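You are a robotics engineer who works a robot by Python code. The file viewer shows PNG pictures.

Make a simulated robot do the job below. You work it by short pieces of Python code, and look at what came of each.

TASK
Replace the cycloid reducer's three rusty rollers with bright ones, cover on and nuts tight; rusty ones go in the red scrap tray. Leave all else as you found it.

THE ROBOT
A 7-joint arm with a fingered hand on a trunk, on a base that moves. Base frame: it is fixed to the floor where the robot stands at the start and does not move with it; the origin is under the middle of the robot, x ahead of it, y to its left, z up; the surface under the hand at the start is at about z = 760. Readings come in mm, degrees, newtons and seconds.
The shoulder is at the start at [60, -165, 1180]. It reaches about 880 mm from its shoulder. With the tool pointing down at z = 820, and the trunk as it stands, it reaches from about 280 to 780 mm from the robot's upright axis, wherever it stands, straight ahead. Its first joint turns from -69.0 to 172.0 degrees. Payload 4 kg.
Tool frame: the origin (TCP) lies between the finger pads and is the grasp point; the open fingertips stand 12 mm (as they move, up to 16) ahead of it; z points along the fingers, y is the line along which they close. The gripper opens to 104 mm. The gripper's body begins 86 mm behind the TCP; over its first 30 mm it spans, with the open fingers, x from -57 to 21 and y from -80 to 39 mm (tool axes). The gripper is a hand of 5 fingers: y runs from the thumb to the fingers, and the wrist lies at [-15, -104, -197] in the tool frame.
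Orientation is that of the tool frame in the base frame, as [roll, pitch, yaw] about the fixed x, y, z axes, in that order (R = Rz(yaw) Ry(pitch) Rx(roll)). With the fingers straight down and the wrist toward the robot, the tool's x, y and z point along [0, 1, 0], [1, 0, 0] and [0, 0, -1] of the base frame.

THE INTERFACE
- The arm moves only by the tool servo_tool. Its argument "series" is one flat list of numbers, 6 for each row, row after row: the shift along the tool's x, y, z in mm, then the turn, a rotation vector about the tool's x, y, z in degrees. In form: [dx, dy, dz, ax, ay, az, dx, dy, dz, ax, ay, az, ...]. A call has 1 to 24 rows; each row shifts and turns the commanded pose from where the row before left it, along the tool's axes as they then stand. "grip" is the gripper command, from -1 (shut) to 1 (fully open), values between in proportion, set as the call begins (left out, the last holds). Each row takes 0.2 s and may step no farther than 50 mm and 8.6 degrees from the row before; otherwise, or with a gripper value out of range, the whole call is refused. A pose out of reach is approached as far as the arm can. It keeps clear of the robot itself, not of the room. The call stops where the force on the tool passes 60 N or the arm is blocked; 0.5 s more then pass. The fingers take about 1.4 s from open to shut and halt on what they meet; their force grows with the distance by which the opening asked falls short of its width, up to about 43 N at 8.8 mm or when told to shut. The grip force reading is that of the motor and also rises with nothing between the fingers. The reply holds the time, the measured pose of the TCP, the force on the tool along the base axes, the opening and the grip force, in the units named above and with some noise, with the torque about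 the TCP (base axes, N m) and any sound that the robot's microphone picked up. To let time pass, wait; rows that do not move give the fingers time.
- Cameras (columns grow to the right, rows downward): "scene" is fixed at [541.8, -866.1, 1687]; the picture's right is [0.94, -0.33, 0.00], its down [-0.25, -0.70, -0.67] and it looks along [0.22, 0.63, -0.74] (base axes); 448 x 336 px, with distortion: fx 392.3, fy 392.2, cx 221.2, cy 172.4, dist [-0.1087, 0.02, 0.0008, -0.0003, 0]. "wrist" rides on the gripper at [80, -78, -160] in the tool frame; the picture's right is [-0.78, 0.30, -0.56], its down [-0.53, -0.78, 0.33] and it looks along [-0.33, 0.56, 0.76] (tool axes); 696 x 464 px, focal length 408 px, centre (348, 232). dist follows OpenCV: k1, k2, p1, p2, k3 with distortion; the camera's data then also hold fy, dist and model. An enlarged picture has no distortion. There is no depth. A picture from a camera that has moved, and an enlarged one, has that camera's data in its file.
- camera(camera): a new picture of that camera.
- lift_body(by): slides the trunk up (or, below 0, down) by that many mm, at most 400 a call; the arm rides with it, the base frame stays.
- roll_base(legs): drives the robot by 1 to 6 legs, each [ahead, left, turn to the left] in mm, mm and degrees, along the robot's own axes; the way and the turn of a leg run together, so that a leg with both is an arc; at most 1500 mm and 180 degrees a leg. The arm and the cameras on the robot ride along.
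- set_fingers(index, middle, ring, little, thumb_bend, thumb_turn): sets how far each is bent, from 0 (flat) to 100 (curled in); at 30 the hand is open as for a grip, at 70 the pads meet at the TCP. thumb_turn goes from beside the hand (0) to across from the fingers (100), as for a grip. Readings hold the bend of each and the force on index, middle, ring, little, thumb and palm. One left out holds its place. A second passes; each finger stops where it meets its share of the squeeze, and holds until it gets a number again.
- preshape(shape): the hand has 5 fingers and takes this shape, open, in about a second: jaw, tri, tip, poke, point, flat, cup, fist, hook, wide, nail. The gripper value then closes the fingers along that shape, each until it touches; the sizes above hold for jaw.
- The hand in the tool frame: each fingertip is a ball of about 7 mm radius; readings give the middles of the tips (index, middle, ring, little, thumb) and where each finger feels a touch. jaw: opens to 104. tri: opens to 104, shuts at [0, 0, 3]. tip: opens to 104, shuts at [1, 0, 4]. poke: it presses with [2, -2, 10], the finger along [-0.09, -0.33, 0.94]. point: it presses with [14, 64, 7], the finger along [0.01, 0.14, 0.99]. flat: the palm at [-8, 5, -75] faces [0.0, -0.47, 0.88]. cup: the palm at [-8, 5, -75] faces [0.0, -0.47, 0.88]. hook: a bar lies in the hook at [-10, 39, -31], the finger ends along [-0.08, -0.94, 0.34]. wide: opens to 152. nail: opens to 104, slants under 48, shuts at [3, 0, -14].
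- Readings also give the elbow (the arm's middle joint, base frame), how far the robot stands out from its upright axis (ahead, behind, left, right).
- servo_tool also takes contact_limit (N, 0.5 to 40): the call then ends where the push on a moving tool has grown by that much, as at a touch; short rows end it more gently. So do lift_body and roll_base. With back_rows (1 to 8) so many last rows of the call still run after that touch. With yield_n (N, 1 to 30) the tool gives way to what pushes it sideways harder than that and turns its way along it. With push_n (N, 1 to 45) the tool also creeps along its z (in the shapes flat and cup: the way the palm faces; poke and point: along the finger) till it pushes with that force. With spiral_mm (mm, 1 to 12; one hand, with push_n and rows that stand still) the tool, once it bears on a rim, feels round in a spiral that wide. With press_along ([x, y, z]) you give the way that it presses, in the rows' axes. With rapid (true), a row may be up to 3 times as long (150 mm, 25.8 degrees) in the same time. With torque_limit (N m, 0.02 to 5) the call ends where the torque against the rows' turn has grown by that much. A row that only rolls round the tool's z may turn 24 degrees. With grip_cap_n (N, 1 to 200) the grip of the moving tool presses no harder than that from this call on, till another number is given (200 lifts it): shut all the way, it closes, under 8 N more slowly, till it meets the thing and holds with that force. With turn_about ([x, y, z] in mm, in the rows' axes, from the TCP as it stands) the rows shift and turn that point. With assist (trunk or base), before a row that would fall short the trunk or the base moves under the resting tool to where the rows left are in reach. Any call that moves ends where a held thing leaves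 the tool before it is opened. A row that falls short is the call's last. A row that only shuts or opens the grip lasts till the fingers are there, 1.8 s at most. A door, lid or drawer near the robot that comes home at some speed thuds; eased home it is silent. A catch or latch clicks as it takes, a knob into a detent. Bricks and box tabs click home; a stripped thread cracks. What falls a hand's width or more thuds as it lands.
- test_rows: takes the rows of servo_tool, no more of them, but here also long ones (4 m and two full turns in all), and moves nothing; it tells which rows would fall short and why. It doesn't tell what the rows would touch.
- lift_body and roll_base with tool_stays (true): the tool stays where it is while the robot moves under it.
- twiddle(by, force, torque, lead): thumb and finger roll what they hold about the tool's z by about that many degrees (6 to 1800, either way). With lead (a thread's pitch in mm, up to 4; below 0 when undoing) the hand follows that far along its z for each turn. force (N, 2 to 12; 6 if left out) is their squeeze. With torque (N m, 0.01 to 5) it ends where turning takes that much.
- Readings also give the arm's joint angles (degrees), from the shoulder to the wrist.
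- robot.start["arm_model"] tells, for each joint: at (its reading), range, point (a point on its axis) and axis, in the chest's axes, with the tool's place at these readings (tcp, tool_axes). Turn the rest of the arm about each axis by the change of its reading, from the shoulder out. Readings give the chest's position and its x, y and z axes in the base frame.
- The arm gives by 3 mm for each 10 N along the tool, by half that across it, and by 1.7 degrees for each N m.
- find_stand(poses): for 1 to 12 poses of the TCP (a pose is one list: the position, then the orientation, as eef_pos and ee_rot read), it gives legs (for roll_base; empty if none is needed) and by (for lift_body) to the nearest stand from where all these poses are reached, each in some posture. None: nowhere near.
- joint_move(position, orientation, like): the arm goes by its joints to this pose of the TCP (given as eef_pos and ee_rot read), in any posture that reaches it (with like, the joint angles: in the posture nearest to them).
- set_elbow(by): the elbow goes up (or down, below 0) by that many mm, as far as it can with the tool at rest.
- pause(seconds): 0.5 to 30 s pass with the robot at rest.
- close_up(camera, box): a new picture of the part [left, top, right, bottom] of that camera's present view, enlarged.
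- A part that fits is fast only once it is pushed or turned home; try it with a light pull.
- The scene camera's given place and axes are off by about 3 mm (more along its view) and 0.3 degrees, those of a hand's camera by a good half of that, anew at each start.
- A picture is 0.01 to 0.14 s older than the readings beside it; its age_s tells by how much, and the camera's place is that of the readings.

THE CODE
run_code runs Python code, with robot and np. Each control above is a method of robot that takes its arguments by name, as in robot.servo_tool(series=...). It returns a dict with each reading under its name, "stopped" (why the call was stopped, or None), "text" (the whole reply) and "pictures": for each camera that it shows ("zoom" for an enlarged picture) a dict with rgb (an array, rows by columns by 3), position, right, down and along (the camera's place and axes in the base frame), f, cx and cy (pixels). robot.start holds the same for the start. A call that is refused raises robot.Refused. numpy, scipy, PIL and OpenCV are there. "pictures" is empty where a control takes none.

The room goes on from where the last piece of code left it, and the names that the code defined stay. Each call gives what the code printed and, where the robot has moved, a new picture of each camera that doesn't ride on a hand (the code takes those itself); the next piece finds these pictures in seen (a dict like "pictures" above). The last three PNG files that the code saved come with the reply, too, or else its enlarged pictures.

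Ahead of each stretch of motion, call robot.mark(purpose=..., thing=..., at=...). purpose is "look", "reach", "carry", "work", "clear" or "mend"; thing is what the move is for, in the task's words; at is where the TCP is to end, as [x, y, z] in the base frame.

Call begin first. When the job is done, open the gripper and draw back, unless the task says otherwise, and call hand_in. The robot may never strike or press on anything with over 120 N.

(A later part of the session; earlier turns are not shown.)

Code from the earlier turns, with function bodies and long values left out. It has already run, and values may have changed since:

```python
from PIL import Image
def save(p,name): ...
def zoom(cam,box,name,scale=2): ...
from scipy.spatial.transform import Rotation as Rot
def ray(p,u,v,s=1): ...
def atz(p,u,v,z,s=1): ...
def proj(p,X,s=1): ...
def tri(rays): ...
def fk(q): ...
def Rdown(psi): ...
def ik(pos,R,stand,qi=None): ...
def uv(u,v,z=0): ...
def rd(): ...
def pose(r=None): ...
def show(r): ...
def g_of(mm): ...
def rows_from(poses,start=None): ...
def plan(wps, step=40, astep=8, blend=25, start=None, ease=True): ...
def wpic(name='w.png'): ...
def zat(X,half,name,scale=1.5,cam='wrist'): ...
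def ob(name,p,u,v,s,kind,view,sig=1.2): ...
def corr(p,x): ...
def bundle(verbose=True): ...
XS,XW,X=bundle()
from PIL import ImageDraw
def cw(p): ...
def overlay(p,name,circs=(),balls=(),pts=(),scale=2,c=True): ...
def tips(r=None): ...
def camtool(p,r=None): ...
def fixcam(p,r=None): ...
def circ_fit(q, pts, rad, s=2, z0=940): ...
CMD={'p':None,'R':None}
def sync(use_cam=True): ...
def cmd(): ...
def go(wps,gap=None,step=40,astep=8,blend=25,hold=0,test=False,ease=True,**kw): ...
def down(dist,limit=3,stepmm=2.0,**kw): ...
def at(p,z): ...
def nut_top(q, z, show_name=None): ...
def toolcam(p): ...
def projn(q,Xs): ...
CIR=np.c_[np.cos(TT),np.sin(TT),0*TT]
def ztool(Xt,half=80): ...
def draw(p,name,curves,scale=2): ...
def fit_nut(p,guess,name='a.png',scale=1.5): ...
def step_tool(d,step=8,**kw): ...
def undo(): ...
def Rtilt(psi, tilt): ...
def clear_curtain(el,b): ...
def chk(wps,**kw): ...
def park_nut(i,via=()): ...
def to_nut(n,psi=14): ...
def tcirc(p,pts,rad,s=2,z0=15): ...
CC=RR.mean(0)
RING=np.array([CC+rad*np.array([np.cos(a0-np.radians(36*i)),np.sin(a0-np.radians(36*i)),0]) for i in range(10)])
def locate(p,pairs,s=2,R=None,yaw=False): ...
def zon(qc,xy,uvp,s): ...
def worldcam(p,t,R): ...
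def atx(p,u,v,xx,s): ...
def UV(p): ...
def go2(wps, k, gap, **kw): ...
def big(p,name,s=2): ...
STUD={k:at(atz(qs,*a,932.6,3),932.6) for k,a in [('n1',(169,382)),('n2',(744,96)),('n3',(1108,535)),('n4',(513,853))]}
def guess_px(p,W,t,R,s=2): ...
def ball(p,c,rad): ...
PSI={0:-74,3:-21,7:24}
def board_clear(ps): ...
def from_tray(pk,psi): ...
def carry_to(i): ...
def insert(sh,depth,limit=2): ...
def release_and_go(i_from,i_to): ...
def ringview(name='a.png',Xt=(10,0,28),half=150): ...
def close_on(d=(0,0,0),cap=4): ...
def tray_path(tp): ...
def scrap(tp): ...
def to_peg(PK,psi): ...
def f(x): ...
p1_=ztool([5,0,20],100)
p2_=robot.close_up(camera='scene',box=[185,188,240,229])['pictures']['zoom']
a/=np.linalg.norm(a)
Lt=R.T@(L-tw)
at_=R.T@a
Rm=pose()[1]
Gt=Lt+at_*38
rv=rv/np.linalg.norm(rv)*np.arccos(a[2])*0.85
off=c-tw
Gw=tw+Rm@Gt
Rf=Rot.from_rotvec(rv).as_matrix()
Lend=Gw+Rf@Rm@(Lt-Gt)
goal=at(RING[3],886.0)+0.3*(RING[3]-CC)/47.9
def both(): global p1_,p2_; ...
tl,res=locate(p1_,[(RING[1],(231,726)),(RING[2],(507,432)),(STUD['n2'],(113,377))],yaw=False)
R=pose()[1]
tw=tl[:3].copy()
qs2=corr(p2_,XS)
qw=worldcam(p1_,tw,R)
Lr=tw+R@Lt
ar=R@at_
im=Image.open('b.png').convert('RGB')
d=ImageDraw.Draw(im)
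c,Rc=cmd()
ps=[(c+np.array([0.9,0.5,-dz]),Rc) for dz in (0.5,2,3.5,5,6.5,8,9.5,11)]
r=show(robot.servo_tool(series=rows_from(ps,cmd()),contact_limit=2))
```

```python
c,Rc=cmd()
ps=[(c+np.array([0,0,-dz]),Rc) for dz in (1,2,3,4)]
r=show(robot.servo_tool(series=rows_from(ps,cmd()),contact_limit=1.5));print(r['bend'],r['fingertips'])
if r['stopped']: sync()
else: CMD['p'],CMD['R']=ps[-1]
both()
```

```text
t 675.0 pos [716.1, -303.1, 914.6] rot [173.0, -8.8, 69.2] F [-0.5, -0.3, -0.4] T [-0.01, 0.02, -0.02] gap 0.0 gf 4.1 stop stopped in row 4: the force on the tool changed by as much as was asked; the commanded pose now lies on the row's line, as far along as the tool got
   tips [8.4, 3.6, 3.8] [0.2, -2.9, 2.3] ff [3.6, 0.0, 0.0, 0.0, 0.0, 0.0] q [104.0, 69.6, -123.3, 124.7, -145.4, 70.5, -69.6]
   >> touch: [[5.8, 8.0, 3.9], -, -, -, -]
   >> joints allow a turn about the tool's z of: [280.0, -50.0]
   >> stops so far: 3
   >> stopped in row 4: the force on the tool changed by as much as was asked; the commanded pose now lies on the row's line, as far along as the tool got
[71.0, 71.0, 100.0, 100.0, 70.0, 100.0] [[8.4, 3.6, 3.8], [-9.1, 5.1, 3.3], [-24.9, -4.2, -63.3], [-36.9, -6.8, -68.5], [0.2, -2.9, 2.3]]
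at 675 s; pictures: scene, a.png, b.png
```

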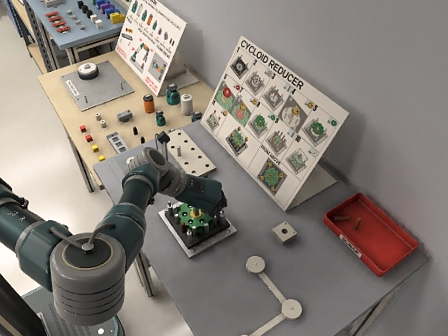

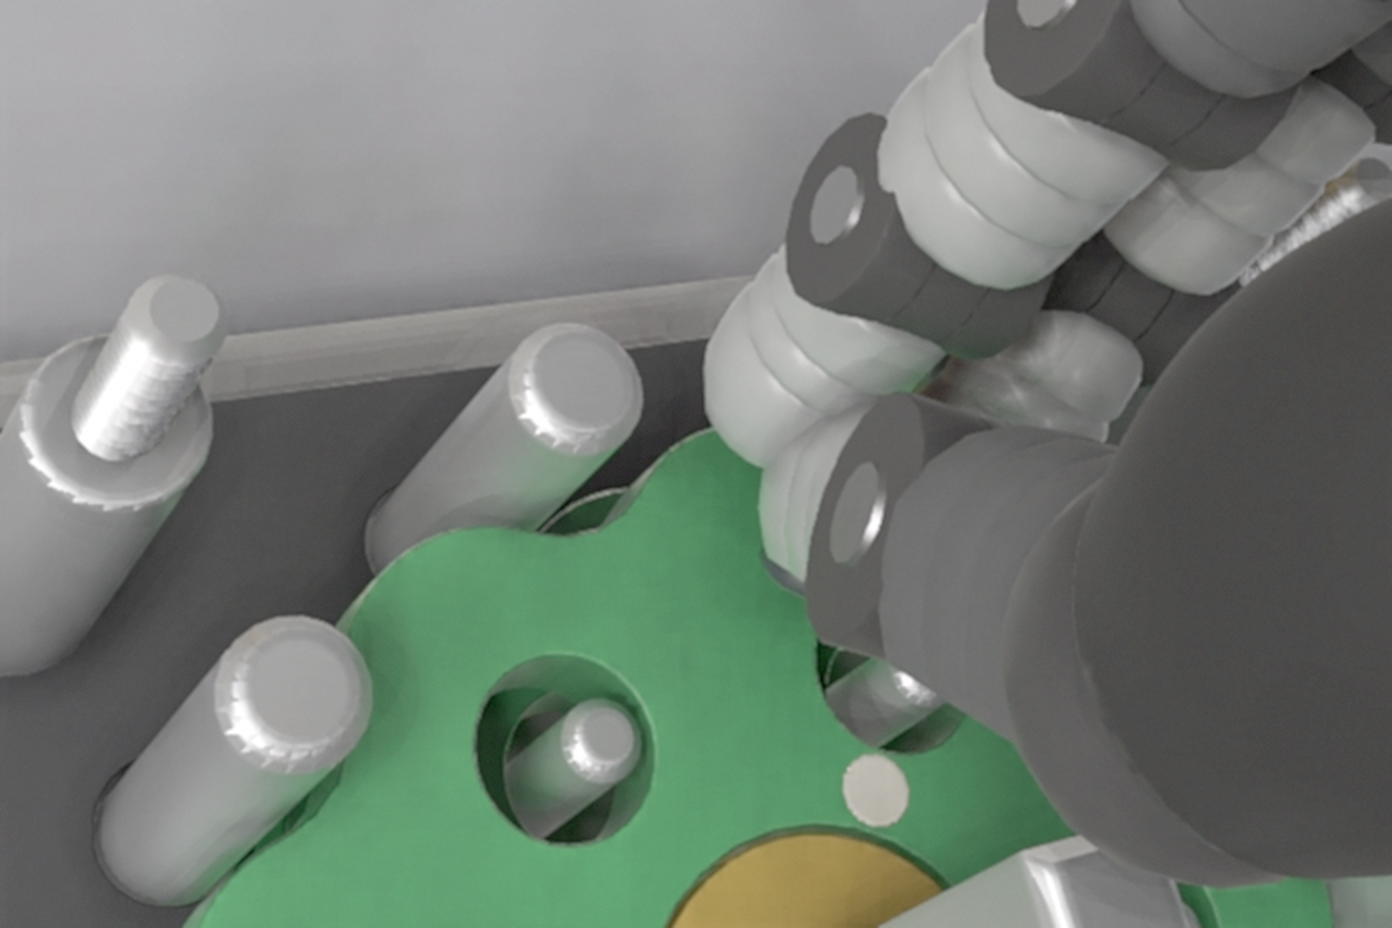

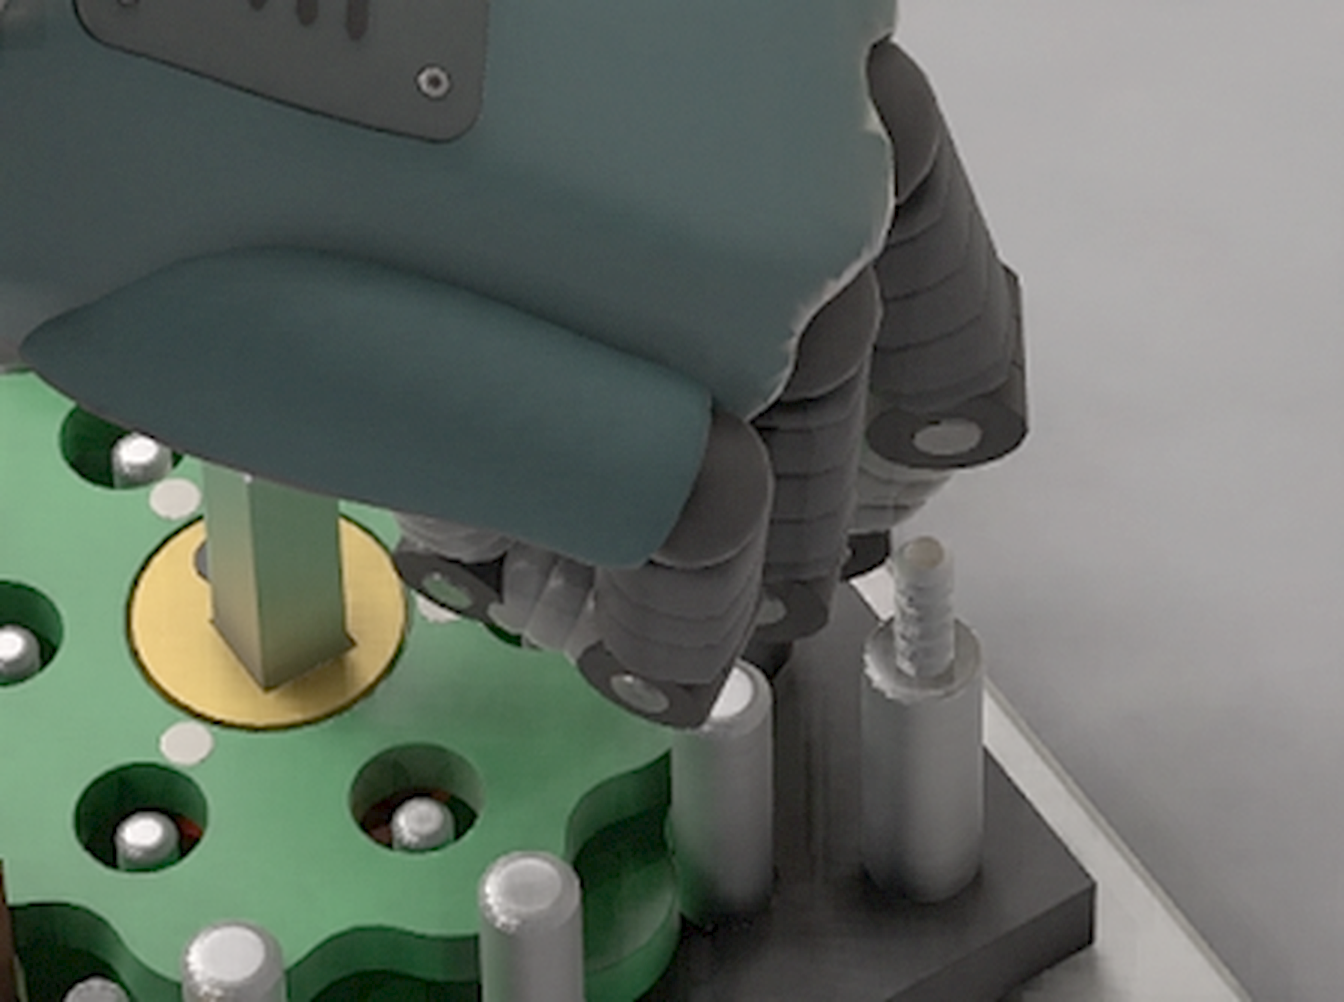

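```python
r=show(robot.pause(seconds=0.6));print(r['fingertips'])
```

```text
t 676.0 pos [716.1, -303.1, 914.8] rot [173.0, -8.8, 69.2] F [0.2, 0.0, 0.1] T [-0.02, -0.01, -0.02] gap 0.0 gf 4.2 stop None
   tips [8.4, 3.6, 3.8] [0.2, -2.9, 2.3] ff [3.1, 0.0, 0.1, 0.1, 0.1, 0.1] q [104.0, 69.6, -123.3, 124.7, -145.4, 70.5, -69.6]
   >> mean force: [0.3, -0.11, -0.47]
   >> touch: [[6.2, 6.8, 3.9], -, -, -, -]
   >> stops so far: 3
[[8.4, 3.6, 3.8], [-9.1, 5.1, 3.3], [-24.9, -4.2, -63.3], [-36.9, -6.8, -68.5], [0.2, -2.9, 2.3]]
at 676 s; pictures: scene
```

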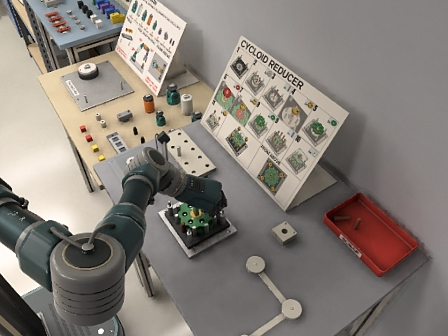

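```python
robot.mark(purpose='clear',thing='bright roller',at=[716,-304,960])
c,Rc=cmd()
r=go([(c+[0,0,5],None)],step=2.5,ease=False,hold=1);print(r['fingertips'])
both()
```

```text
t 676.9 pos [717.0, -302.9, 918.1] rot [173.0, -8.9, 69.2] F [0.0, 0.3, 0.0] T [-0.02, 0.0, 0.01] gap 0.0 gf 3.8 stop None
   tips [8.4, 3.6, 3.8] [0.2, -2.9, 2.3] ff [3.2, 0.0, 0.0, 0.0, 0.1, 0.0] q [104.5, 69.8, -123.0, 125.0, -144.7, 70.8, -70.1]
   >> touch: [[5.8, 7.1, 4.1], -, -, -, -]
   >> joints allow a turn about the tool's z of: [290.0, -50.0]
   >> stops so far: 3
[[8.4, 3.6, 3.8], [-9.1, 5.1, 3.3], [-24.9, -4.2, -63.3], [-36.9, -6.8, -68.5], [0.2, -2.9, 2.3]]
at 677 s; pictures: scene, a.png, b.png
```

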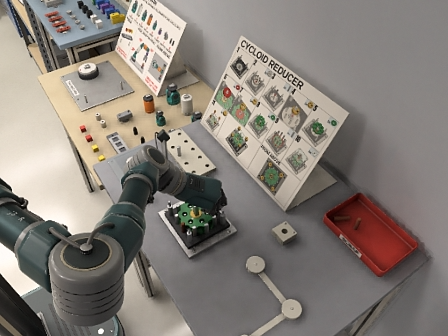

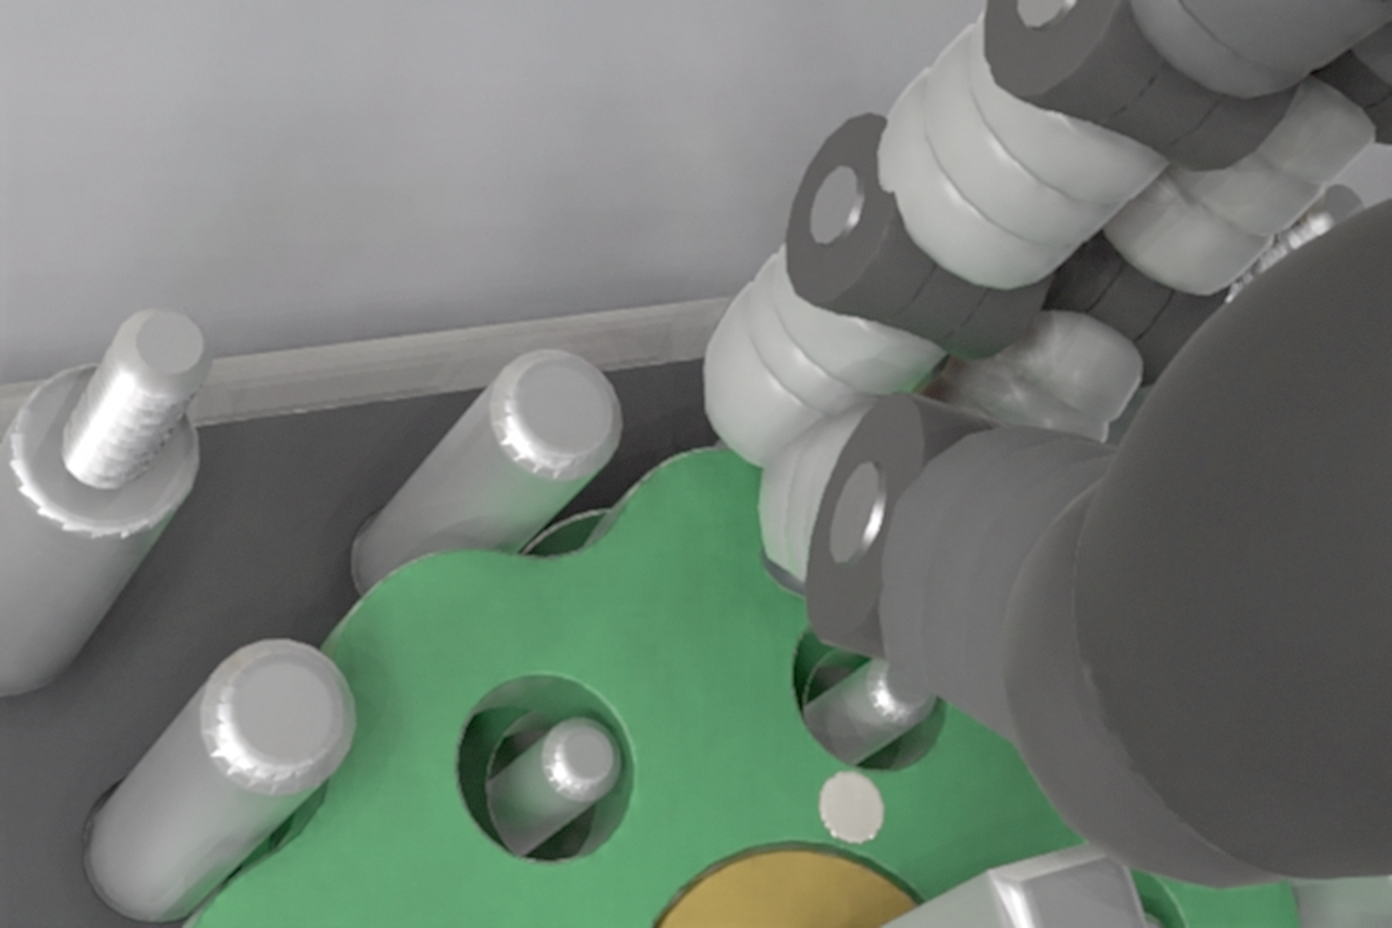

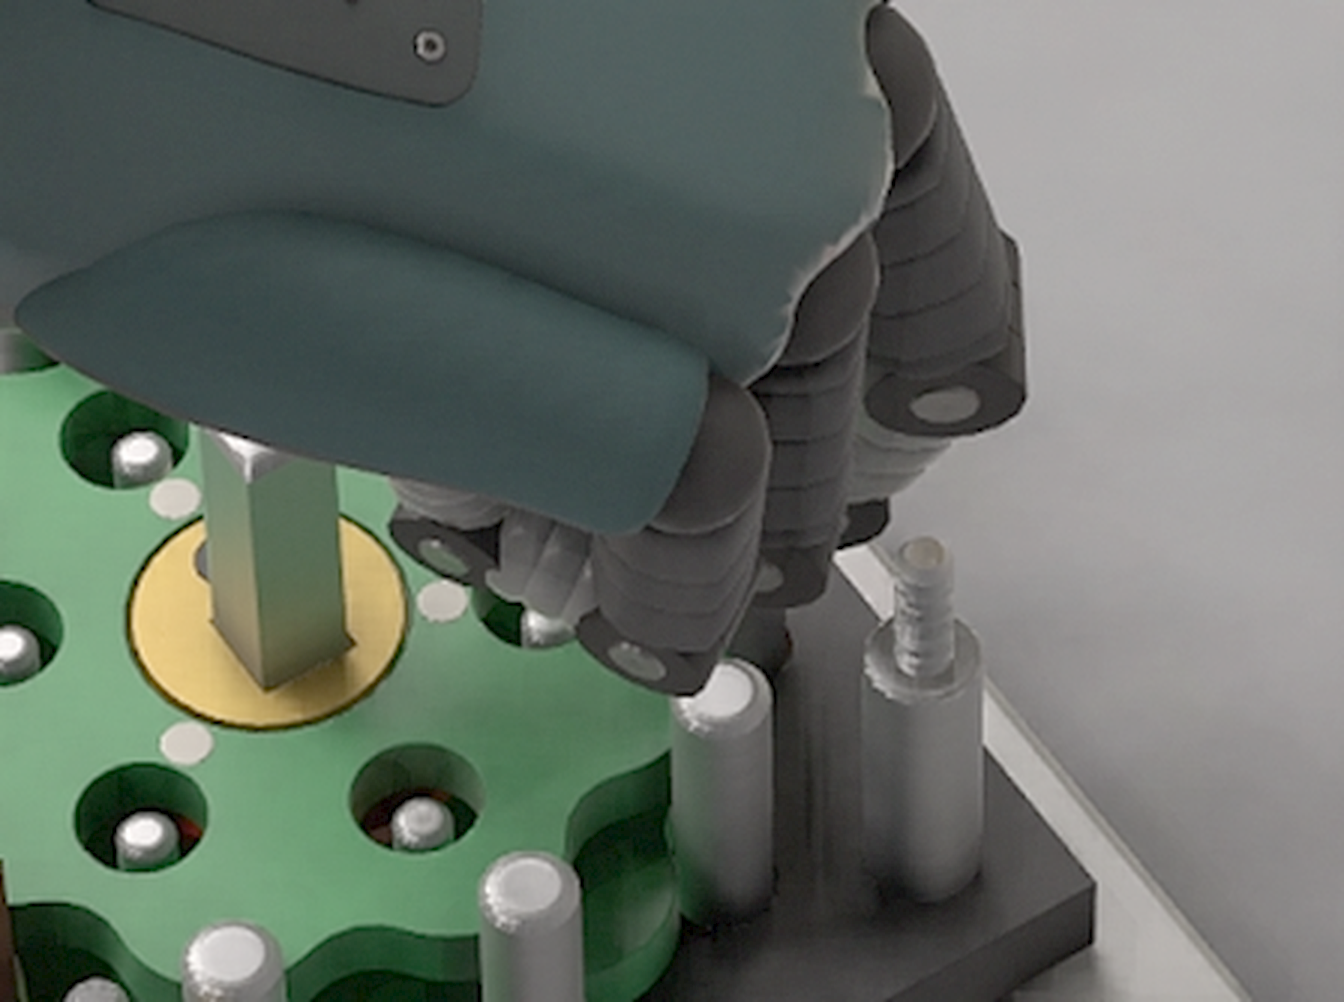

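```python
robot.mark(purpose='mend',thing='bright roller',at=[716,-303,914])
c,Rc=cmd()
ps=[(c+np.array([0,0,-dz]),Rc) for dz in (1.6,3.2,4.2,5.0)]
r=show(robot.servo_tool(series=rows_from(ps,cmd()),contact_limit=1.5))
if r['stopped']: sync()
else: CMD['p'],CMD['R']=ps[-1]
r=show(robot.set_fingers(index=57,middle=57));print(r['bend'],r['fingertips'])
both()
```

```text
t 678.1 pos [717.3, -304.0, 914.0] rot [173.0, -8.8, 69.2] F [0.4, -0.2, -0.2] T [0.0, -0.02, 0.03] gap 0.0 gf 3.9 stop None
   tips [8.4, 3.6, 3.8] [0.2, -2.9, 2.3] ff [3.1, 0.0, 0.1, 0.0, 0.0, 0.1] q [103.8, 69.6, -123.1, 124.7, -145.4, 70.5, -69.6]
   >> touch: [[5.9, 6.3, 3.8], -, -, -, -]
   >> joints allow a turn about the tool's z of: [280.0, -50.0]
   >> stops so far: 3
t 679.2 pos [716.8, -303.9, 914.0] rot [173.0, -8.8, 69.2] F [-1.0, 1.1, -0.8] T [0.02, 0.05, 0.02] gap 0.0 gf 2.0 stop None
   tips [8.1, 5.8, 2.9] [0.2, -0.6, 2.4] ff [2.3, 1.6, 0.1, 0.1, 0.0, 0.1] q [103.8, 69.6, -123.1, 124.7, -145.4, 70.5, -69.6]
   >> mean force: [-0.8, 0.06, -0.07]
   >> touch: [[4.5, 10.7, 4.5], [-3.7, 12.0, 2.7], -, -, -]
   >> stops so far: 3
[70.0, 69.0, 100.0, 100.0, 70.0, 100.0] [[8.1, 5.8, 2.9], [-8.6, 9.2, 2.6], [-24.9, -4.2, -63.3], [-36.9, -6.8, -68.5], [0.2, -0.6, 2.4]]
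at 679 s; pictures: scene, a.png, b.png
```

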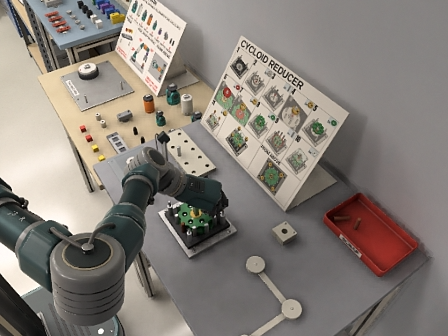

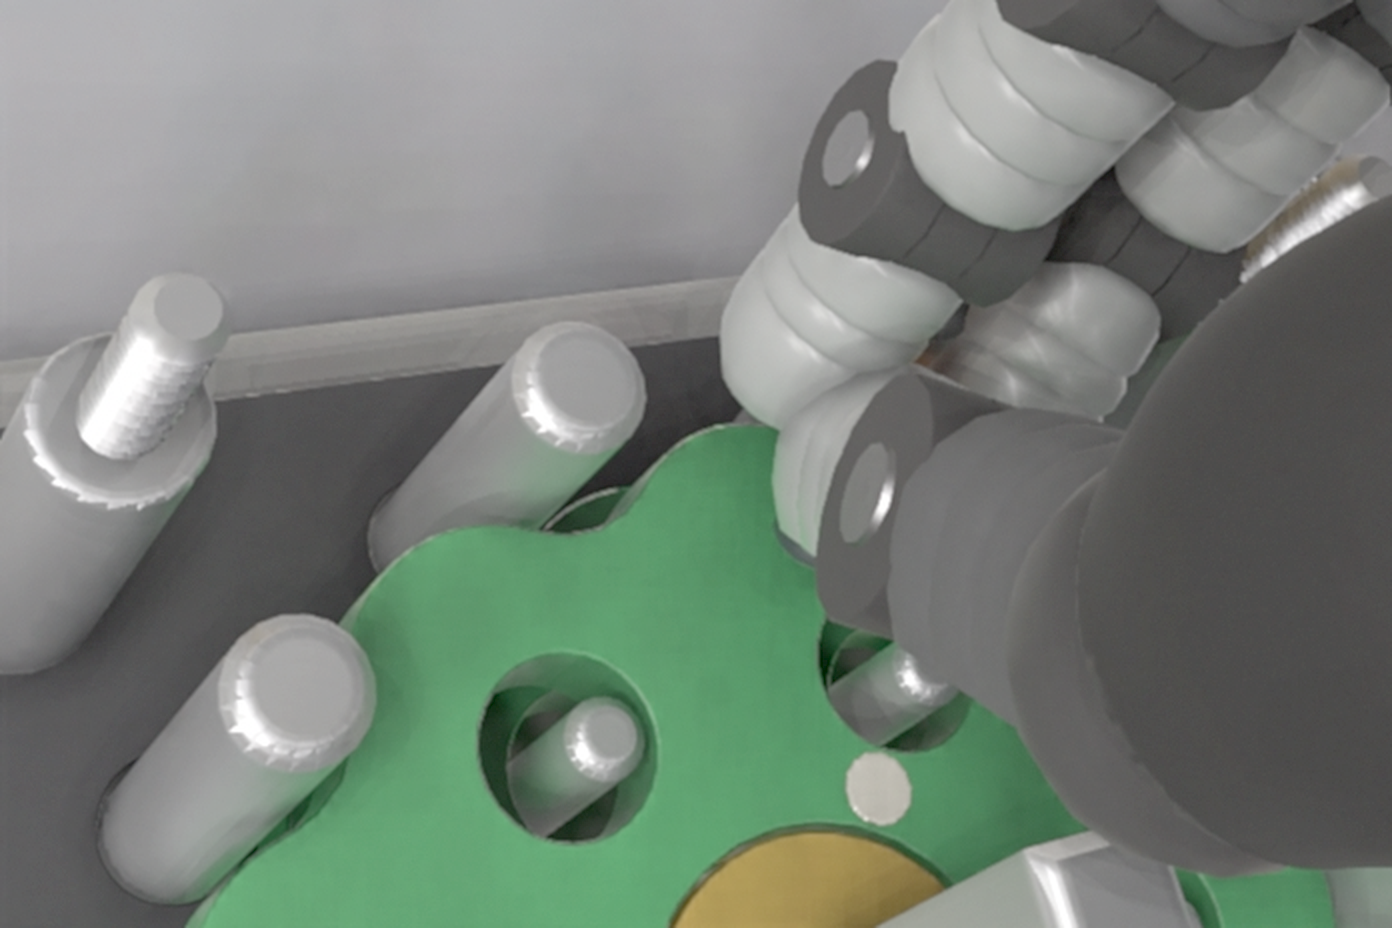

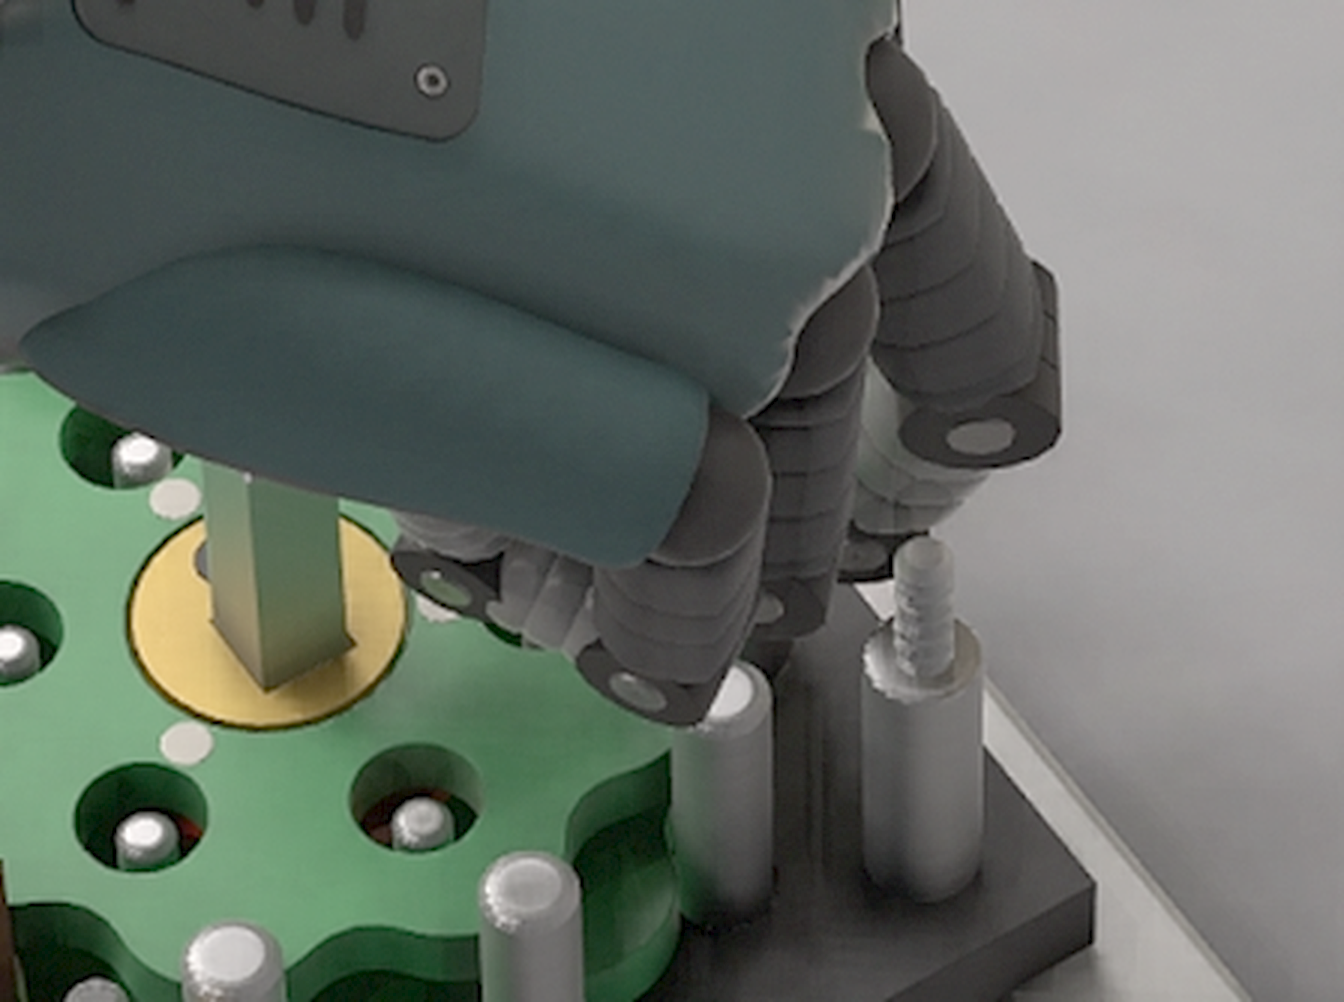

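```python
r=show(robot.set_fingers(index=71,middle=71));print(r['bend'],r['fingertips'])
```

```text
t 680.1 pos [717.1, -304.0, 914.2] rot [173.0, -8.8, 69.2] F [-0.9, 1.0, -0.3] T [0.0, -0.01, -0.02] gap 0.0 gf 4.7 stop None
   tips [8.1, 5.8, 2.9] [0.2, -0.6, 2.4] ff [4.9, 4.4, 0.0, 0.1, 0.0, 0.0] q [103.8, 69.6, -123.1, 124.7, -145.4, 70.5, -69.6]
   >> mean force: [-1.07, 0.02, 0.25]
   >> touch: [[4.9, 10.9, 4.8], [-5.0, 11.6, 4.4], -, -, -]
   >> stops so far: 3
[71.0, 70.0, 100.0, 100.0, 70.0, 100.0] [[8.1, 5.8, 2.9], [-10.4, 7.5, 2.8], [-24.9, -4.2, -63.3], [-36.9, -6.8, -68.5], [0.2, -0.6, 2.4]]
at 680 s; pictures: scene
```

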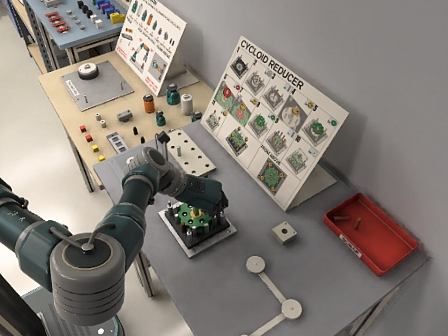

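```python
r=show(robot.servo_tool(series=[0.]*6,grip_cap_n=16))
r=show(robot.set_fingers(index=56,middle=56));print(r['bend'],r['fingertips'])
both()
```

```text
t 680.4 pos [717.1, -303.9, 914.2] rot [173.0, -8.8, 69.2] F [-1.0, -0.3, 0.7] T [-0.01, -0.04, -0.03] gap 0.0 gf 2.8 stop None
   tips [8.1, 5.8, 2.9] [0.2, -0.6, 2.4] ff [3.0, 2.3, 0.0, 0.0, 0.0, 0.1] q [103.8, 69.6, -123.1, 124.7, -145.4, 70.5, -69.6]
   >> mean force: [-1.33, 0.56, 0.37]
   >> touch: [[5.0, 9.9, 3.6], [-3.9, 12.1, 1.9], -, -, -]
   >> joints allow a turn about the tool's z of: [280.0, -50.0]
   >> stops so far: 3
t 681.9 pos [713.4, -303.0, 914.1] rot [173.0, -8.6, 69.3] F [-8.8, 1.3, -0.3] T [-0.07, 0.02, -0.04] gap 0.0 gf 16.4 stop None
   tips [8.2, 10.8, 1.7] [-0.4, -0.6, 0.7] ff [15.1, 17.0, 0.1, 0.0, 0.1, 0.0] q [103.7, 69.5, -123.3, 124.8, -145.5, 70.7, -69.6]
   >> mean force: [-5.12, 0.5, 0.34]
   >> touch: [[5.2, 17.2, 3.6], [-4.8, 17.3, 3.9], -, -, -]
   >> stops so far: 3
[70.0, 68.0, 100.0, 100.0, 70.0, 100.0] [[8.2, 10.8, 1.7], [-8.9, 15.1, -0.2], [-24.9, -4.2, -63.3], [-36.9, -6.8, -68.5], [-0.4, -0.6, 0.7]]
at 682 s; pictures: scene, a.png, b.png
```

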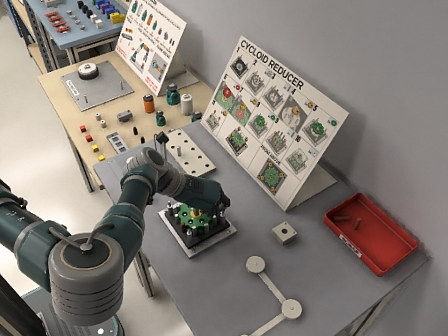

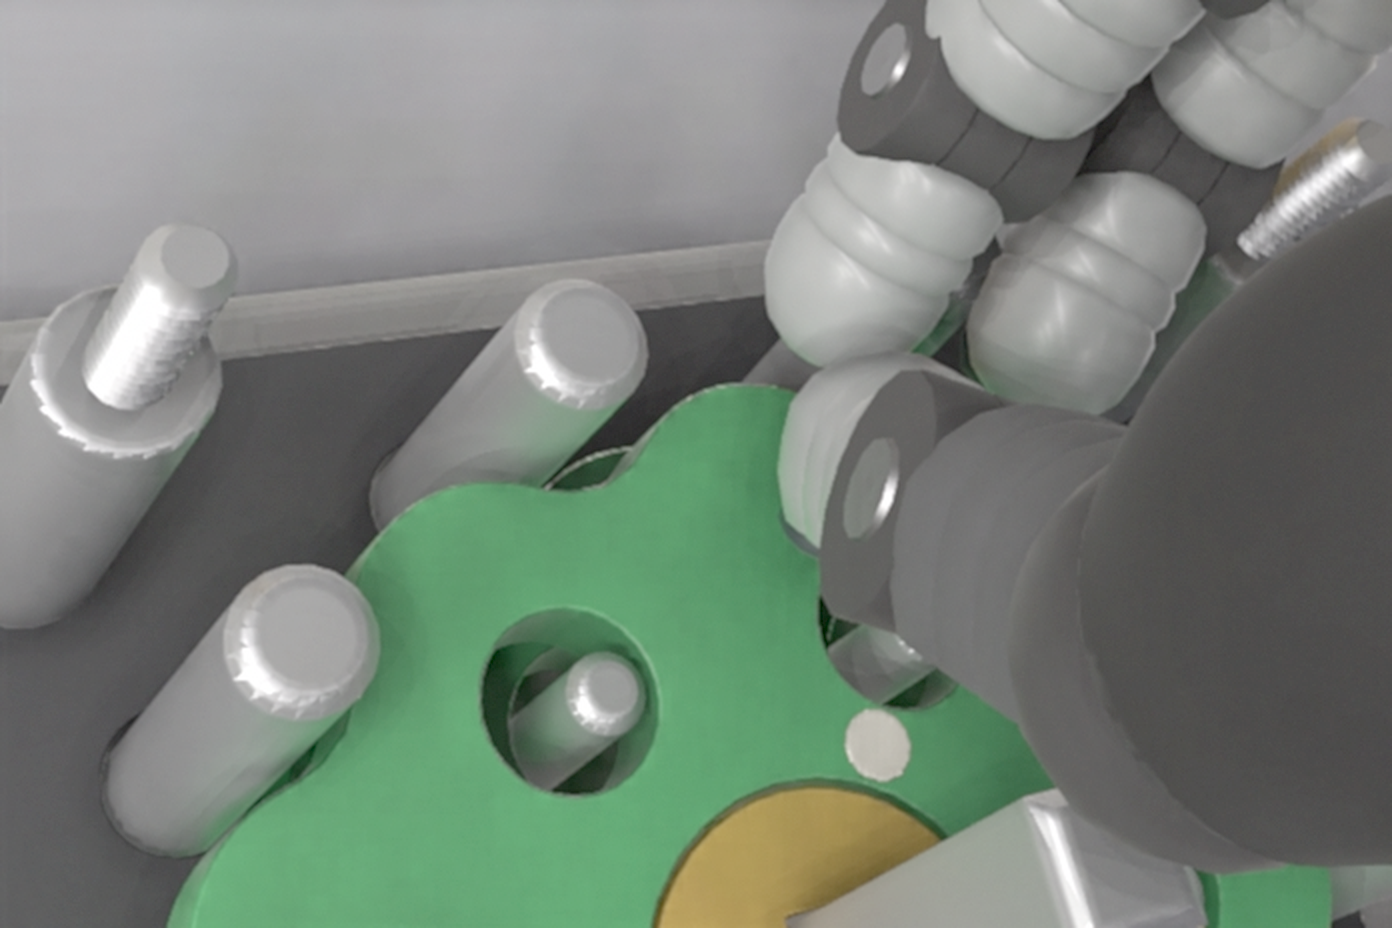

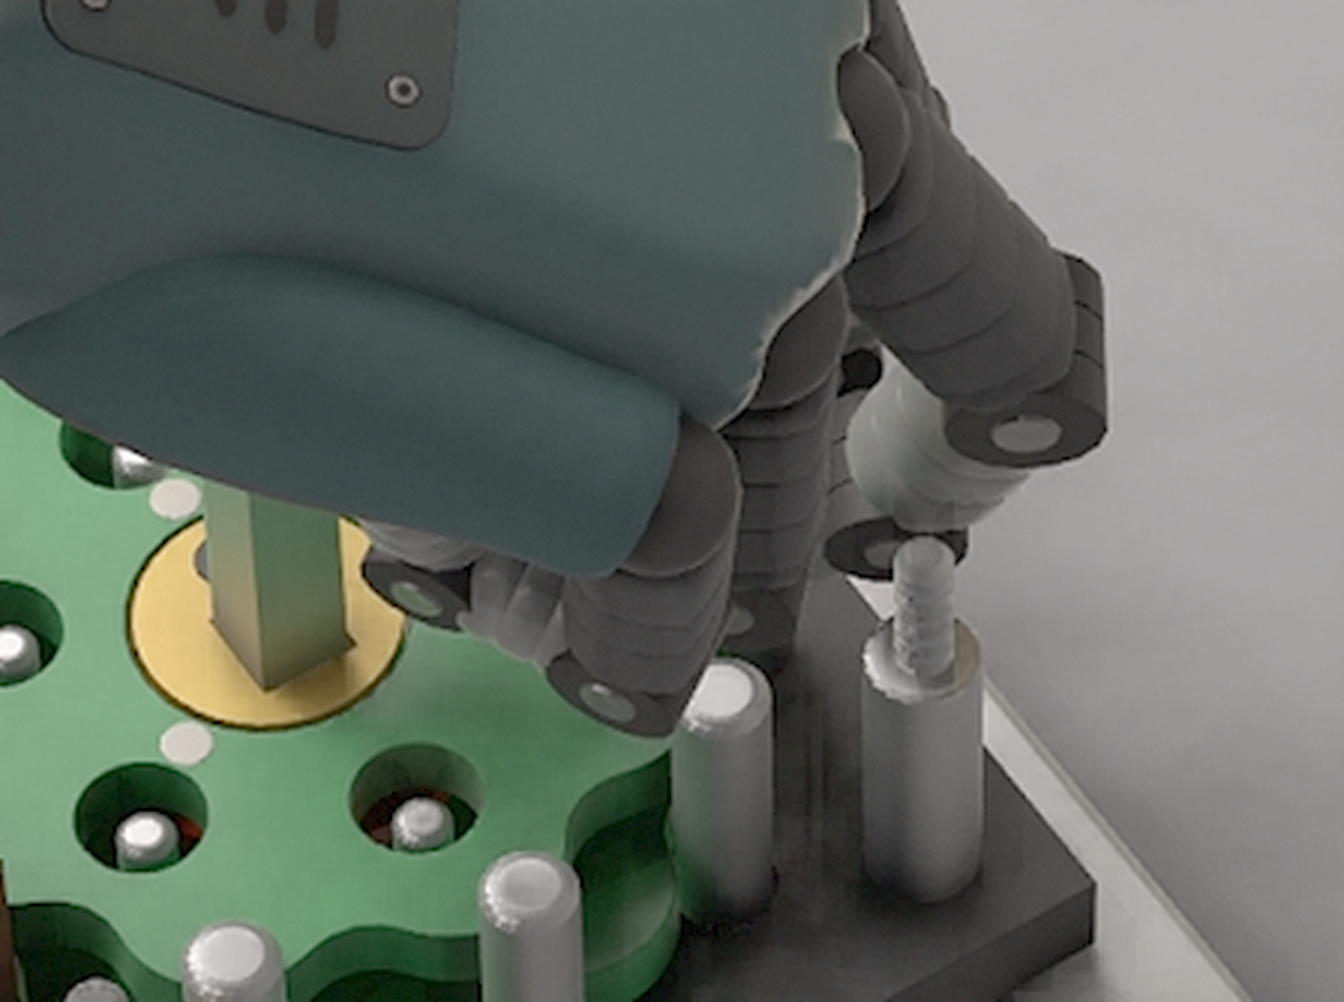

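```python
c,Rc=cmd()
R0_=Rdown(-21);off=c-np.array([716.4,-303.8,913.3])
def tp_(x_,y_,z_): return at(RING[3]+R0_@np.array([x_,y_,0]),z_)+off
Rfin=R0_@Rot.from_euler('x',4,degrees=True).as_matrix()
print(R0_.T@(np.array([716.4,-303.8,913.3])-RING[3]),(Rfin[:,2]).round(2).tolist(),off)
w=[(tp_(0.3,-13.5,913.5),Rc@Rot.from_rotvec(Rot.from_matrix(Rc.T@Rfin).as_rotvec()*0.45).as_matrix()),(tp_(0.8,-16,913.8),Rfin),(tp_(1.5,-22,914.3),Rfin)]
r=go(w,step=2.5,astep=4,blend=1,ease=False,gap=0,grip_cap_n=3,hold=2);print(r['bend'],r['fingertips'])
both()
```

```text
[  0.  -10.5   1.1] [-0.07, 0.02, -1.0] [0.8 0.7 0.7]
t 683.9 pos [706.6, -298.5, 914.1] rot [-176.2, 0.1, 69.0] F [0.4, 0.0, 0.9] T [0.02, -0.03, -0.02] gap 0.0 gf 2.5 stop None
   tips [9.2, 3.5, 4.0] [-0.4, -4.5, 3.5] ff [0.1, 0.2, 0.0, 0.0, 0.0, 0.0] q [106.7, 64.1, -121.2, 118.9, -126.2, 74.7, -81.6]
   >> mean force: [-0.34, 0.17, 0.33]
   >> joints allow a turn about the tool's z of: [290.0, -60.0]
   >> stops so far: 3
[70.0, 70.0, 98.0, 99.0, 70.0, 100.0] [[9.2, 3.5, 4.0], [-8.8, 5.3, 3.3], [-24.4, -6.0, -60.7], [-36.1, -7.4, -66.0], [-0.4, -4.5, 3.5]]
at 684 s; pictures: scene, a.png, b.png
```

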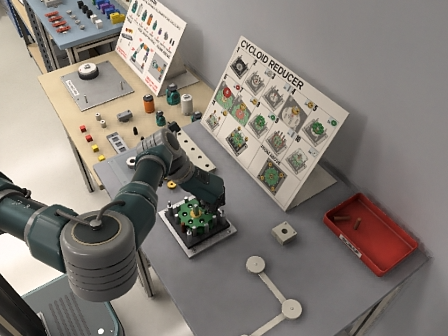

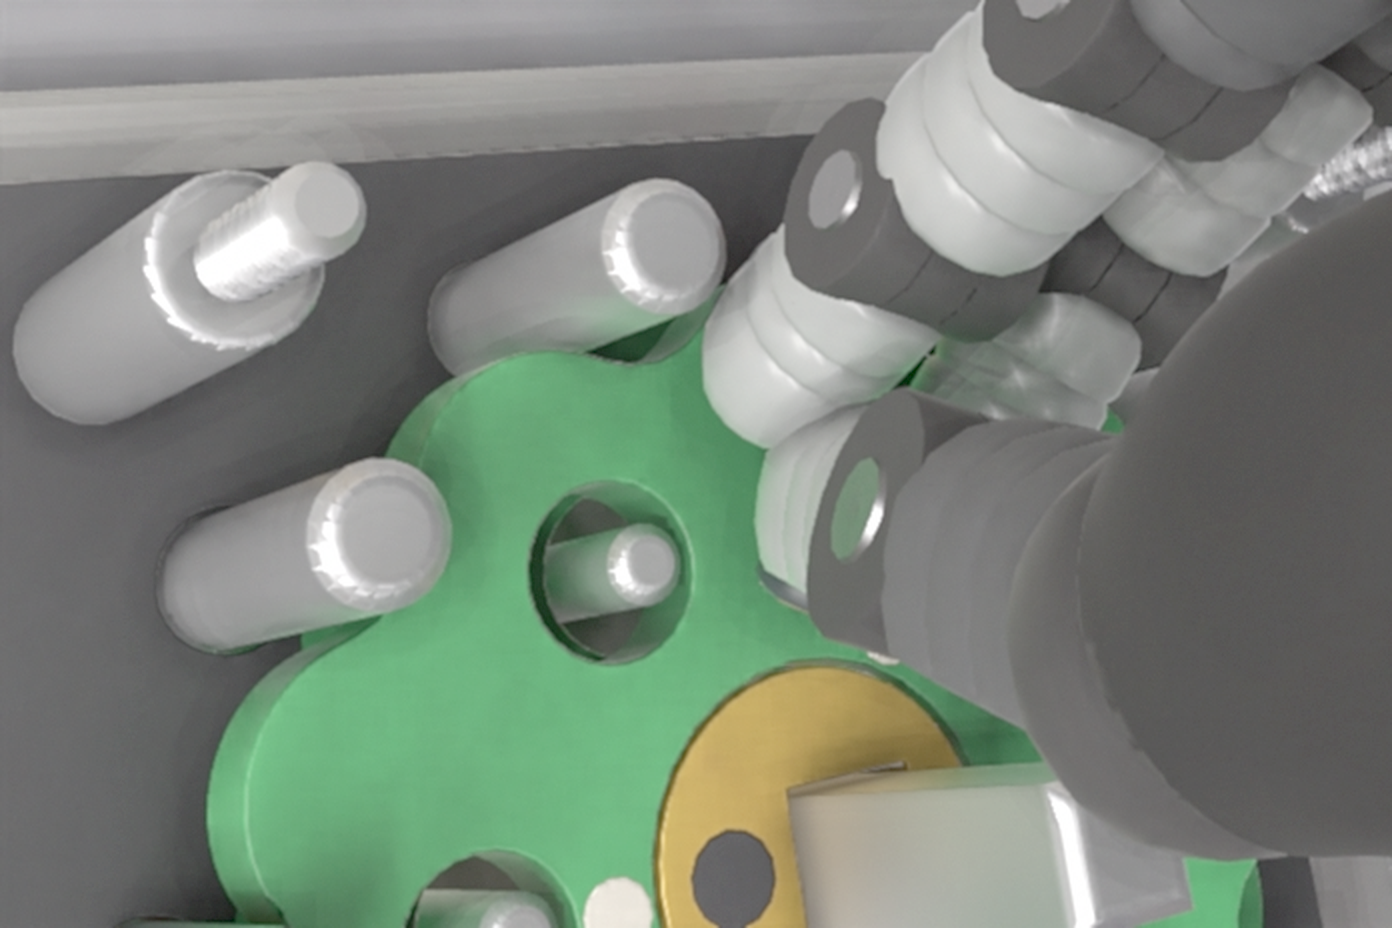

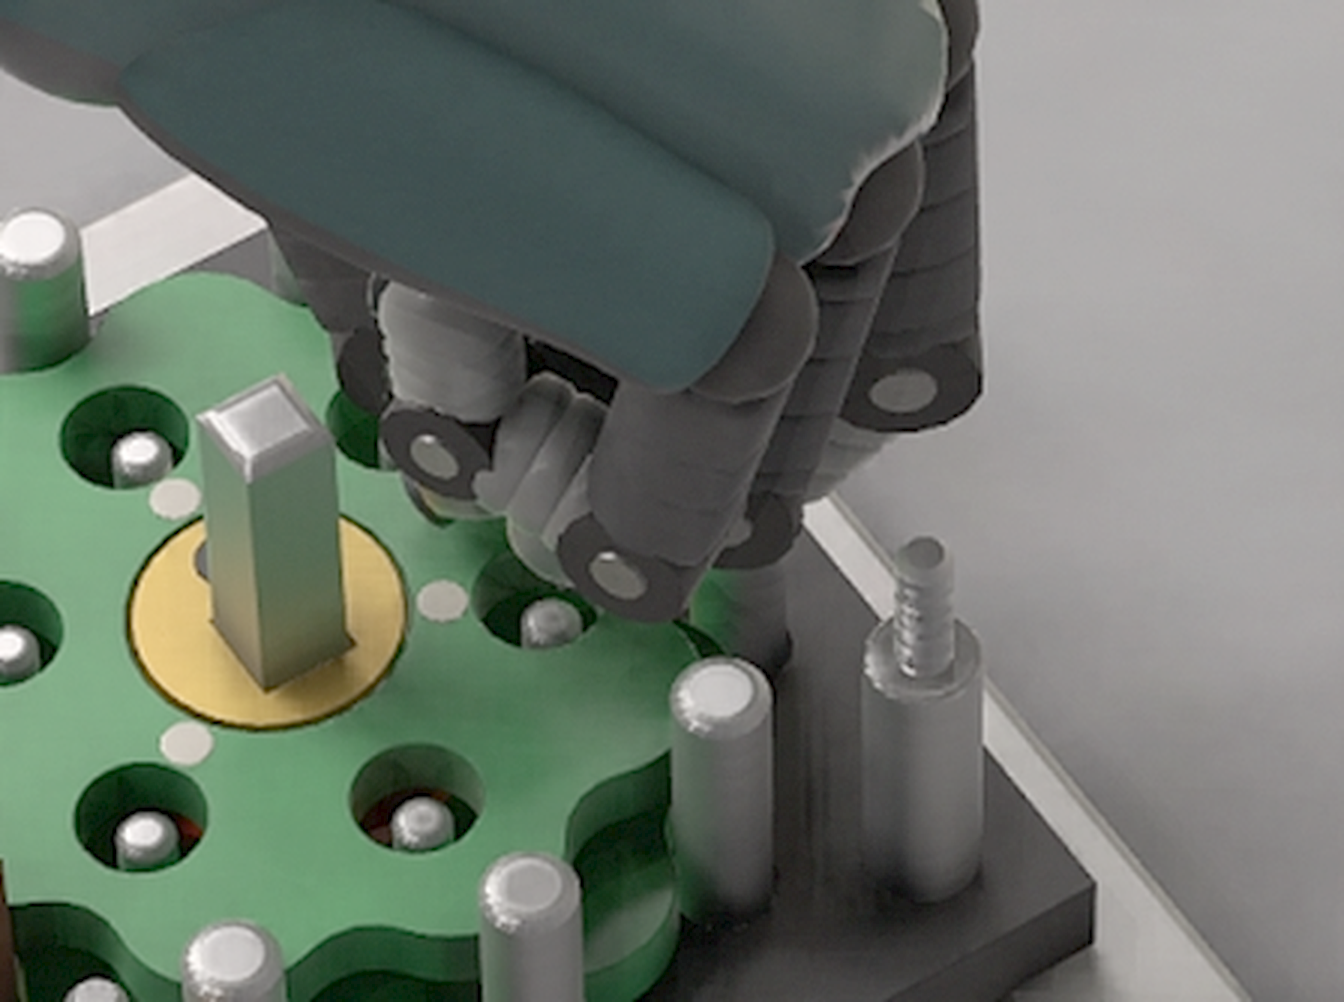

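```python
c,R=cmd()
robot.mark(purpose='clear',thing='bright roller',at=list(at(c,955)))
r=go([(at(c,953),None)],step=14,contact_limit=4)
if not r['stopped'] and max(r['finger forces'])<0.5:
    c,R=cmd()
    w=[(at(c,964),-19),(at(RING[7],964),PSI[7]),(at(RING[7],940),PSI[7])]
    if chk(w,step=22,blend=8):
        robot.mark(purpose='reach',thing='rusty roller',at=list(at(RING[7],911)))
        r=go(w,step=22,blend=8,gap=20,grip_cap_n=4);print(r['fingertips'],'elbow',UV(np.array(r['elbow'])))
        pz=ringview()
        ps_=zoom('scene',[160,180,236,237],'b.png',2)
```

```text
t 685.9 pos [706.4, -296.8, 952.8] rot [-176.1, 0.2, 69.0] F [-0.4, -0.2, 0.5] T [0.0, 0.0, -0.02] gap 0.0 gf 2.8 stop None
   tips [9.2, 3.5, 4.0] [-0.4, -4.5, 3.5] ff [0.1, 0.1, 0.0, 0.0, 0.1, 0.1] q [110.4, 65.1, -118.5, 119.8, -121.5, 78.4, -85.1]
   >> joints allow a turn about the tool's z of: [290.0, -60.0]
   >> stops so far: 3
t 688.2 pos [639.4, -330.5, 938.8] rot [-179.7, 0.1, 114.1] F [-0.3, -0.2, 0.1] T [0.02, -0.01, 0.04] gap 19.5 gf 0.0 stop None
   tips [9.7, 16.7, 4.0] [0.4, -17.6, 3.4] ff [0.1, 0.1, 0.0, 0.1, 0.0, 0.1] q [113.6, 91.8, -121.7, 130.8, -117.9, 53.6, -142.1]
   >> joints allow a turn about the tool's z of: [330.0, -10.0]
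   >> stops so far: 3
[[9.7, 16.7, 4.0], [-8.2, 16.7, 4.7], [-24.8, -6.7, -57.0], [-36.1, -8.4, -61.8], [0.4, -17.6, 3.4]] elbow [ 180. -692. 1174.]
{('r', 4): (1158, 181), ('r', 5): (1128, 378), ('r', 6): (987, 509), ('r', 7): (770, 501), ('r', 8): (568, 332), ('r', 9): (490, 75), 'n1': (384, 85), 'n3': (1335, 84), 'n4': (1068, 665)}
at 688 s; pictures: scene, a.png, b.png
```

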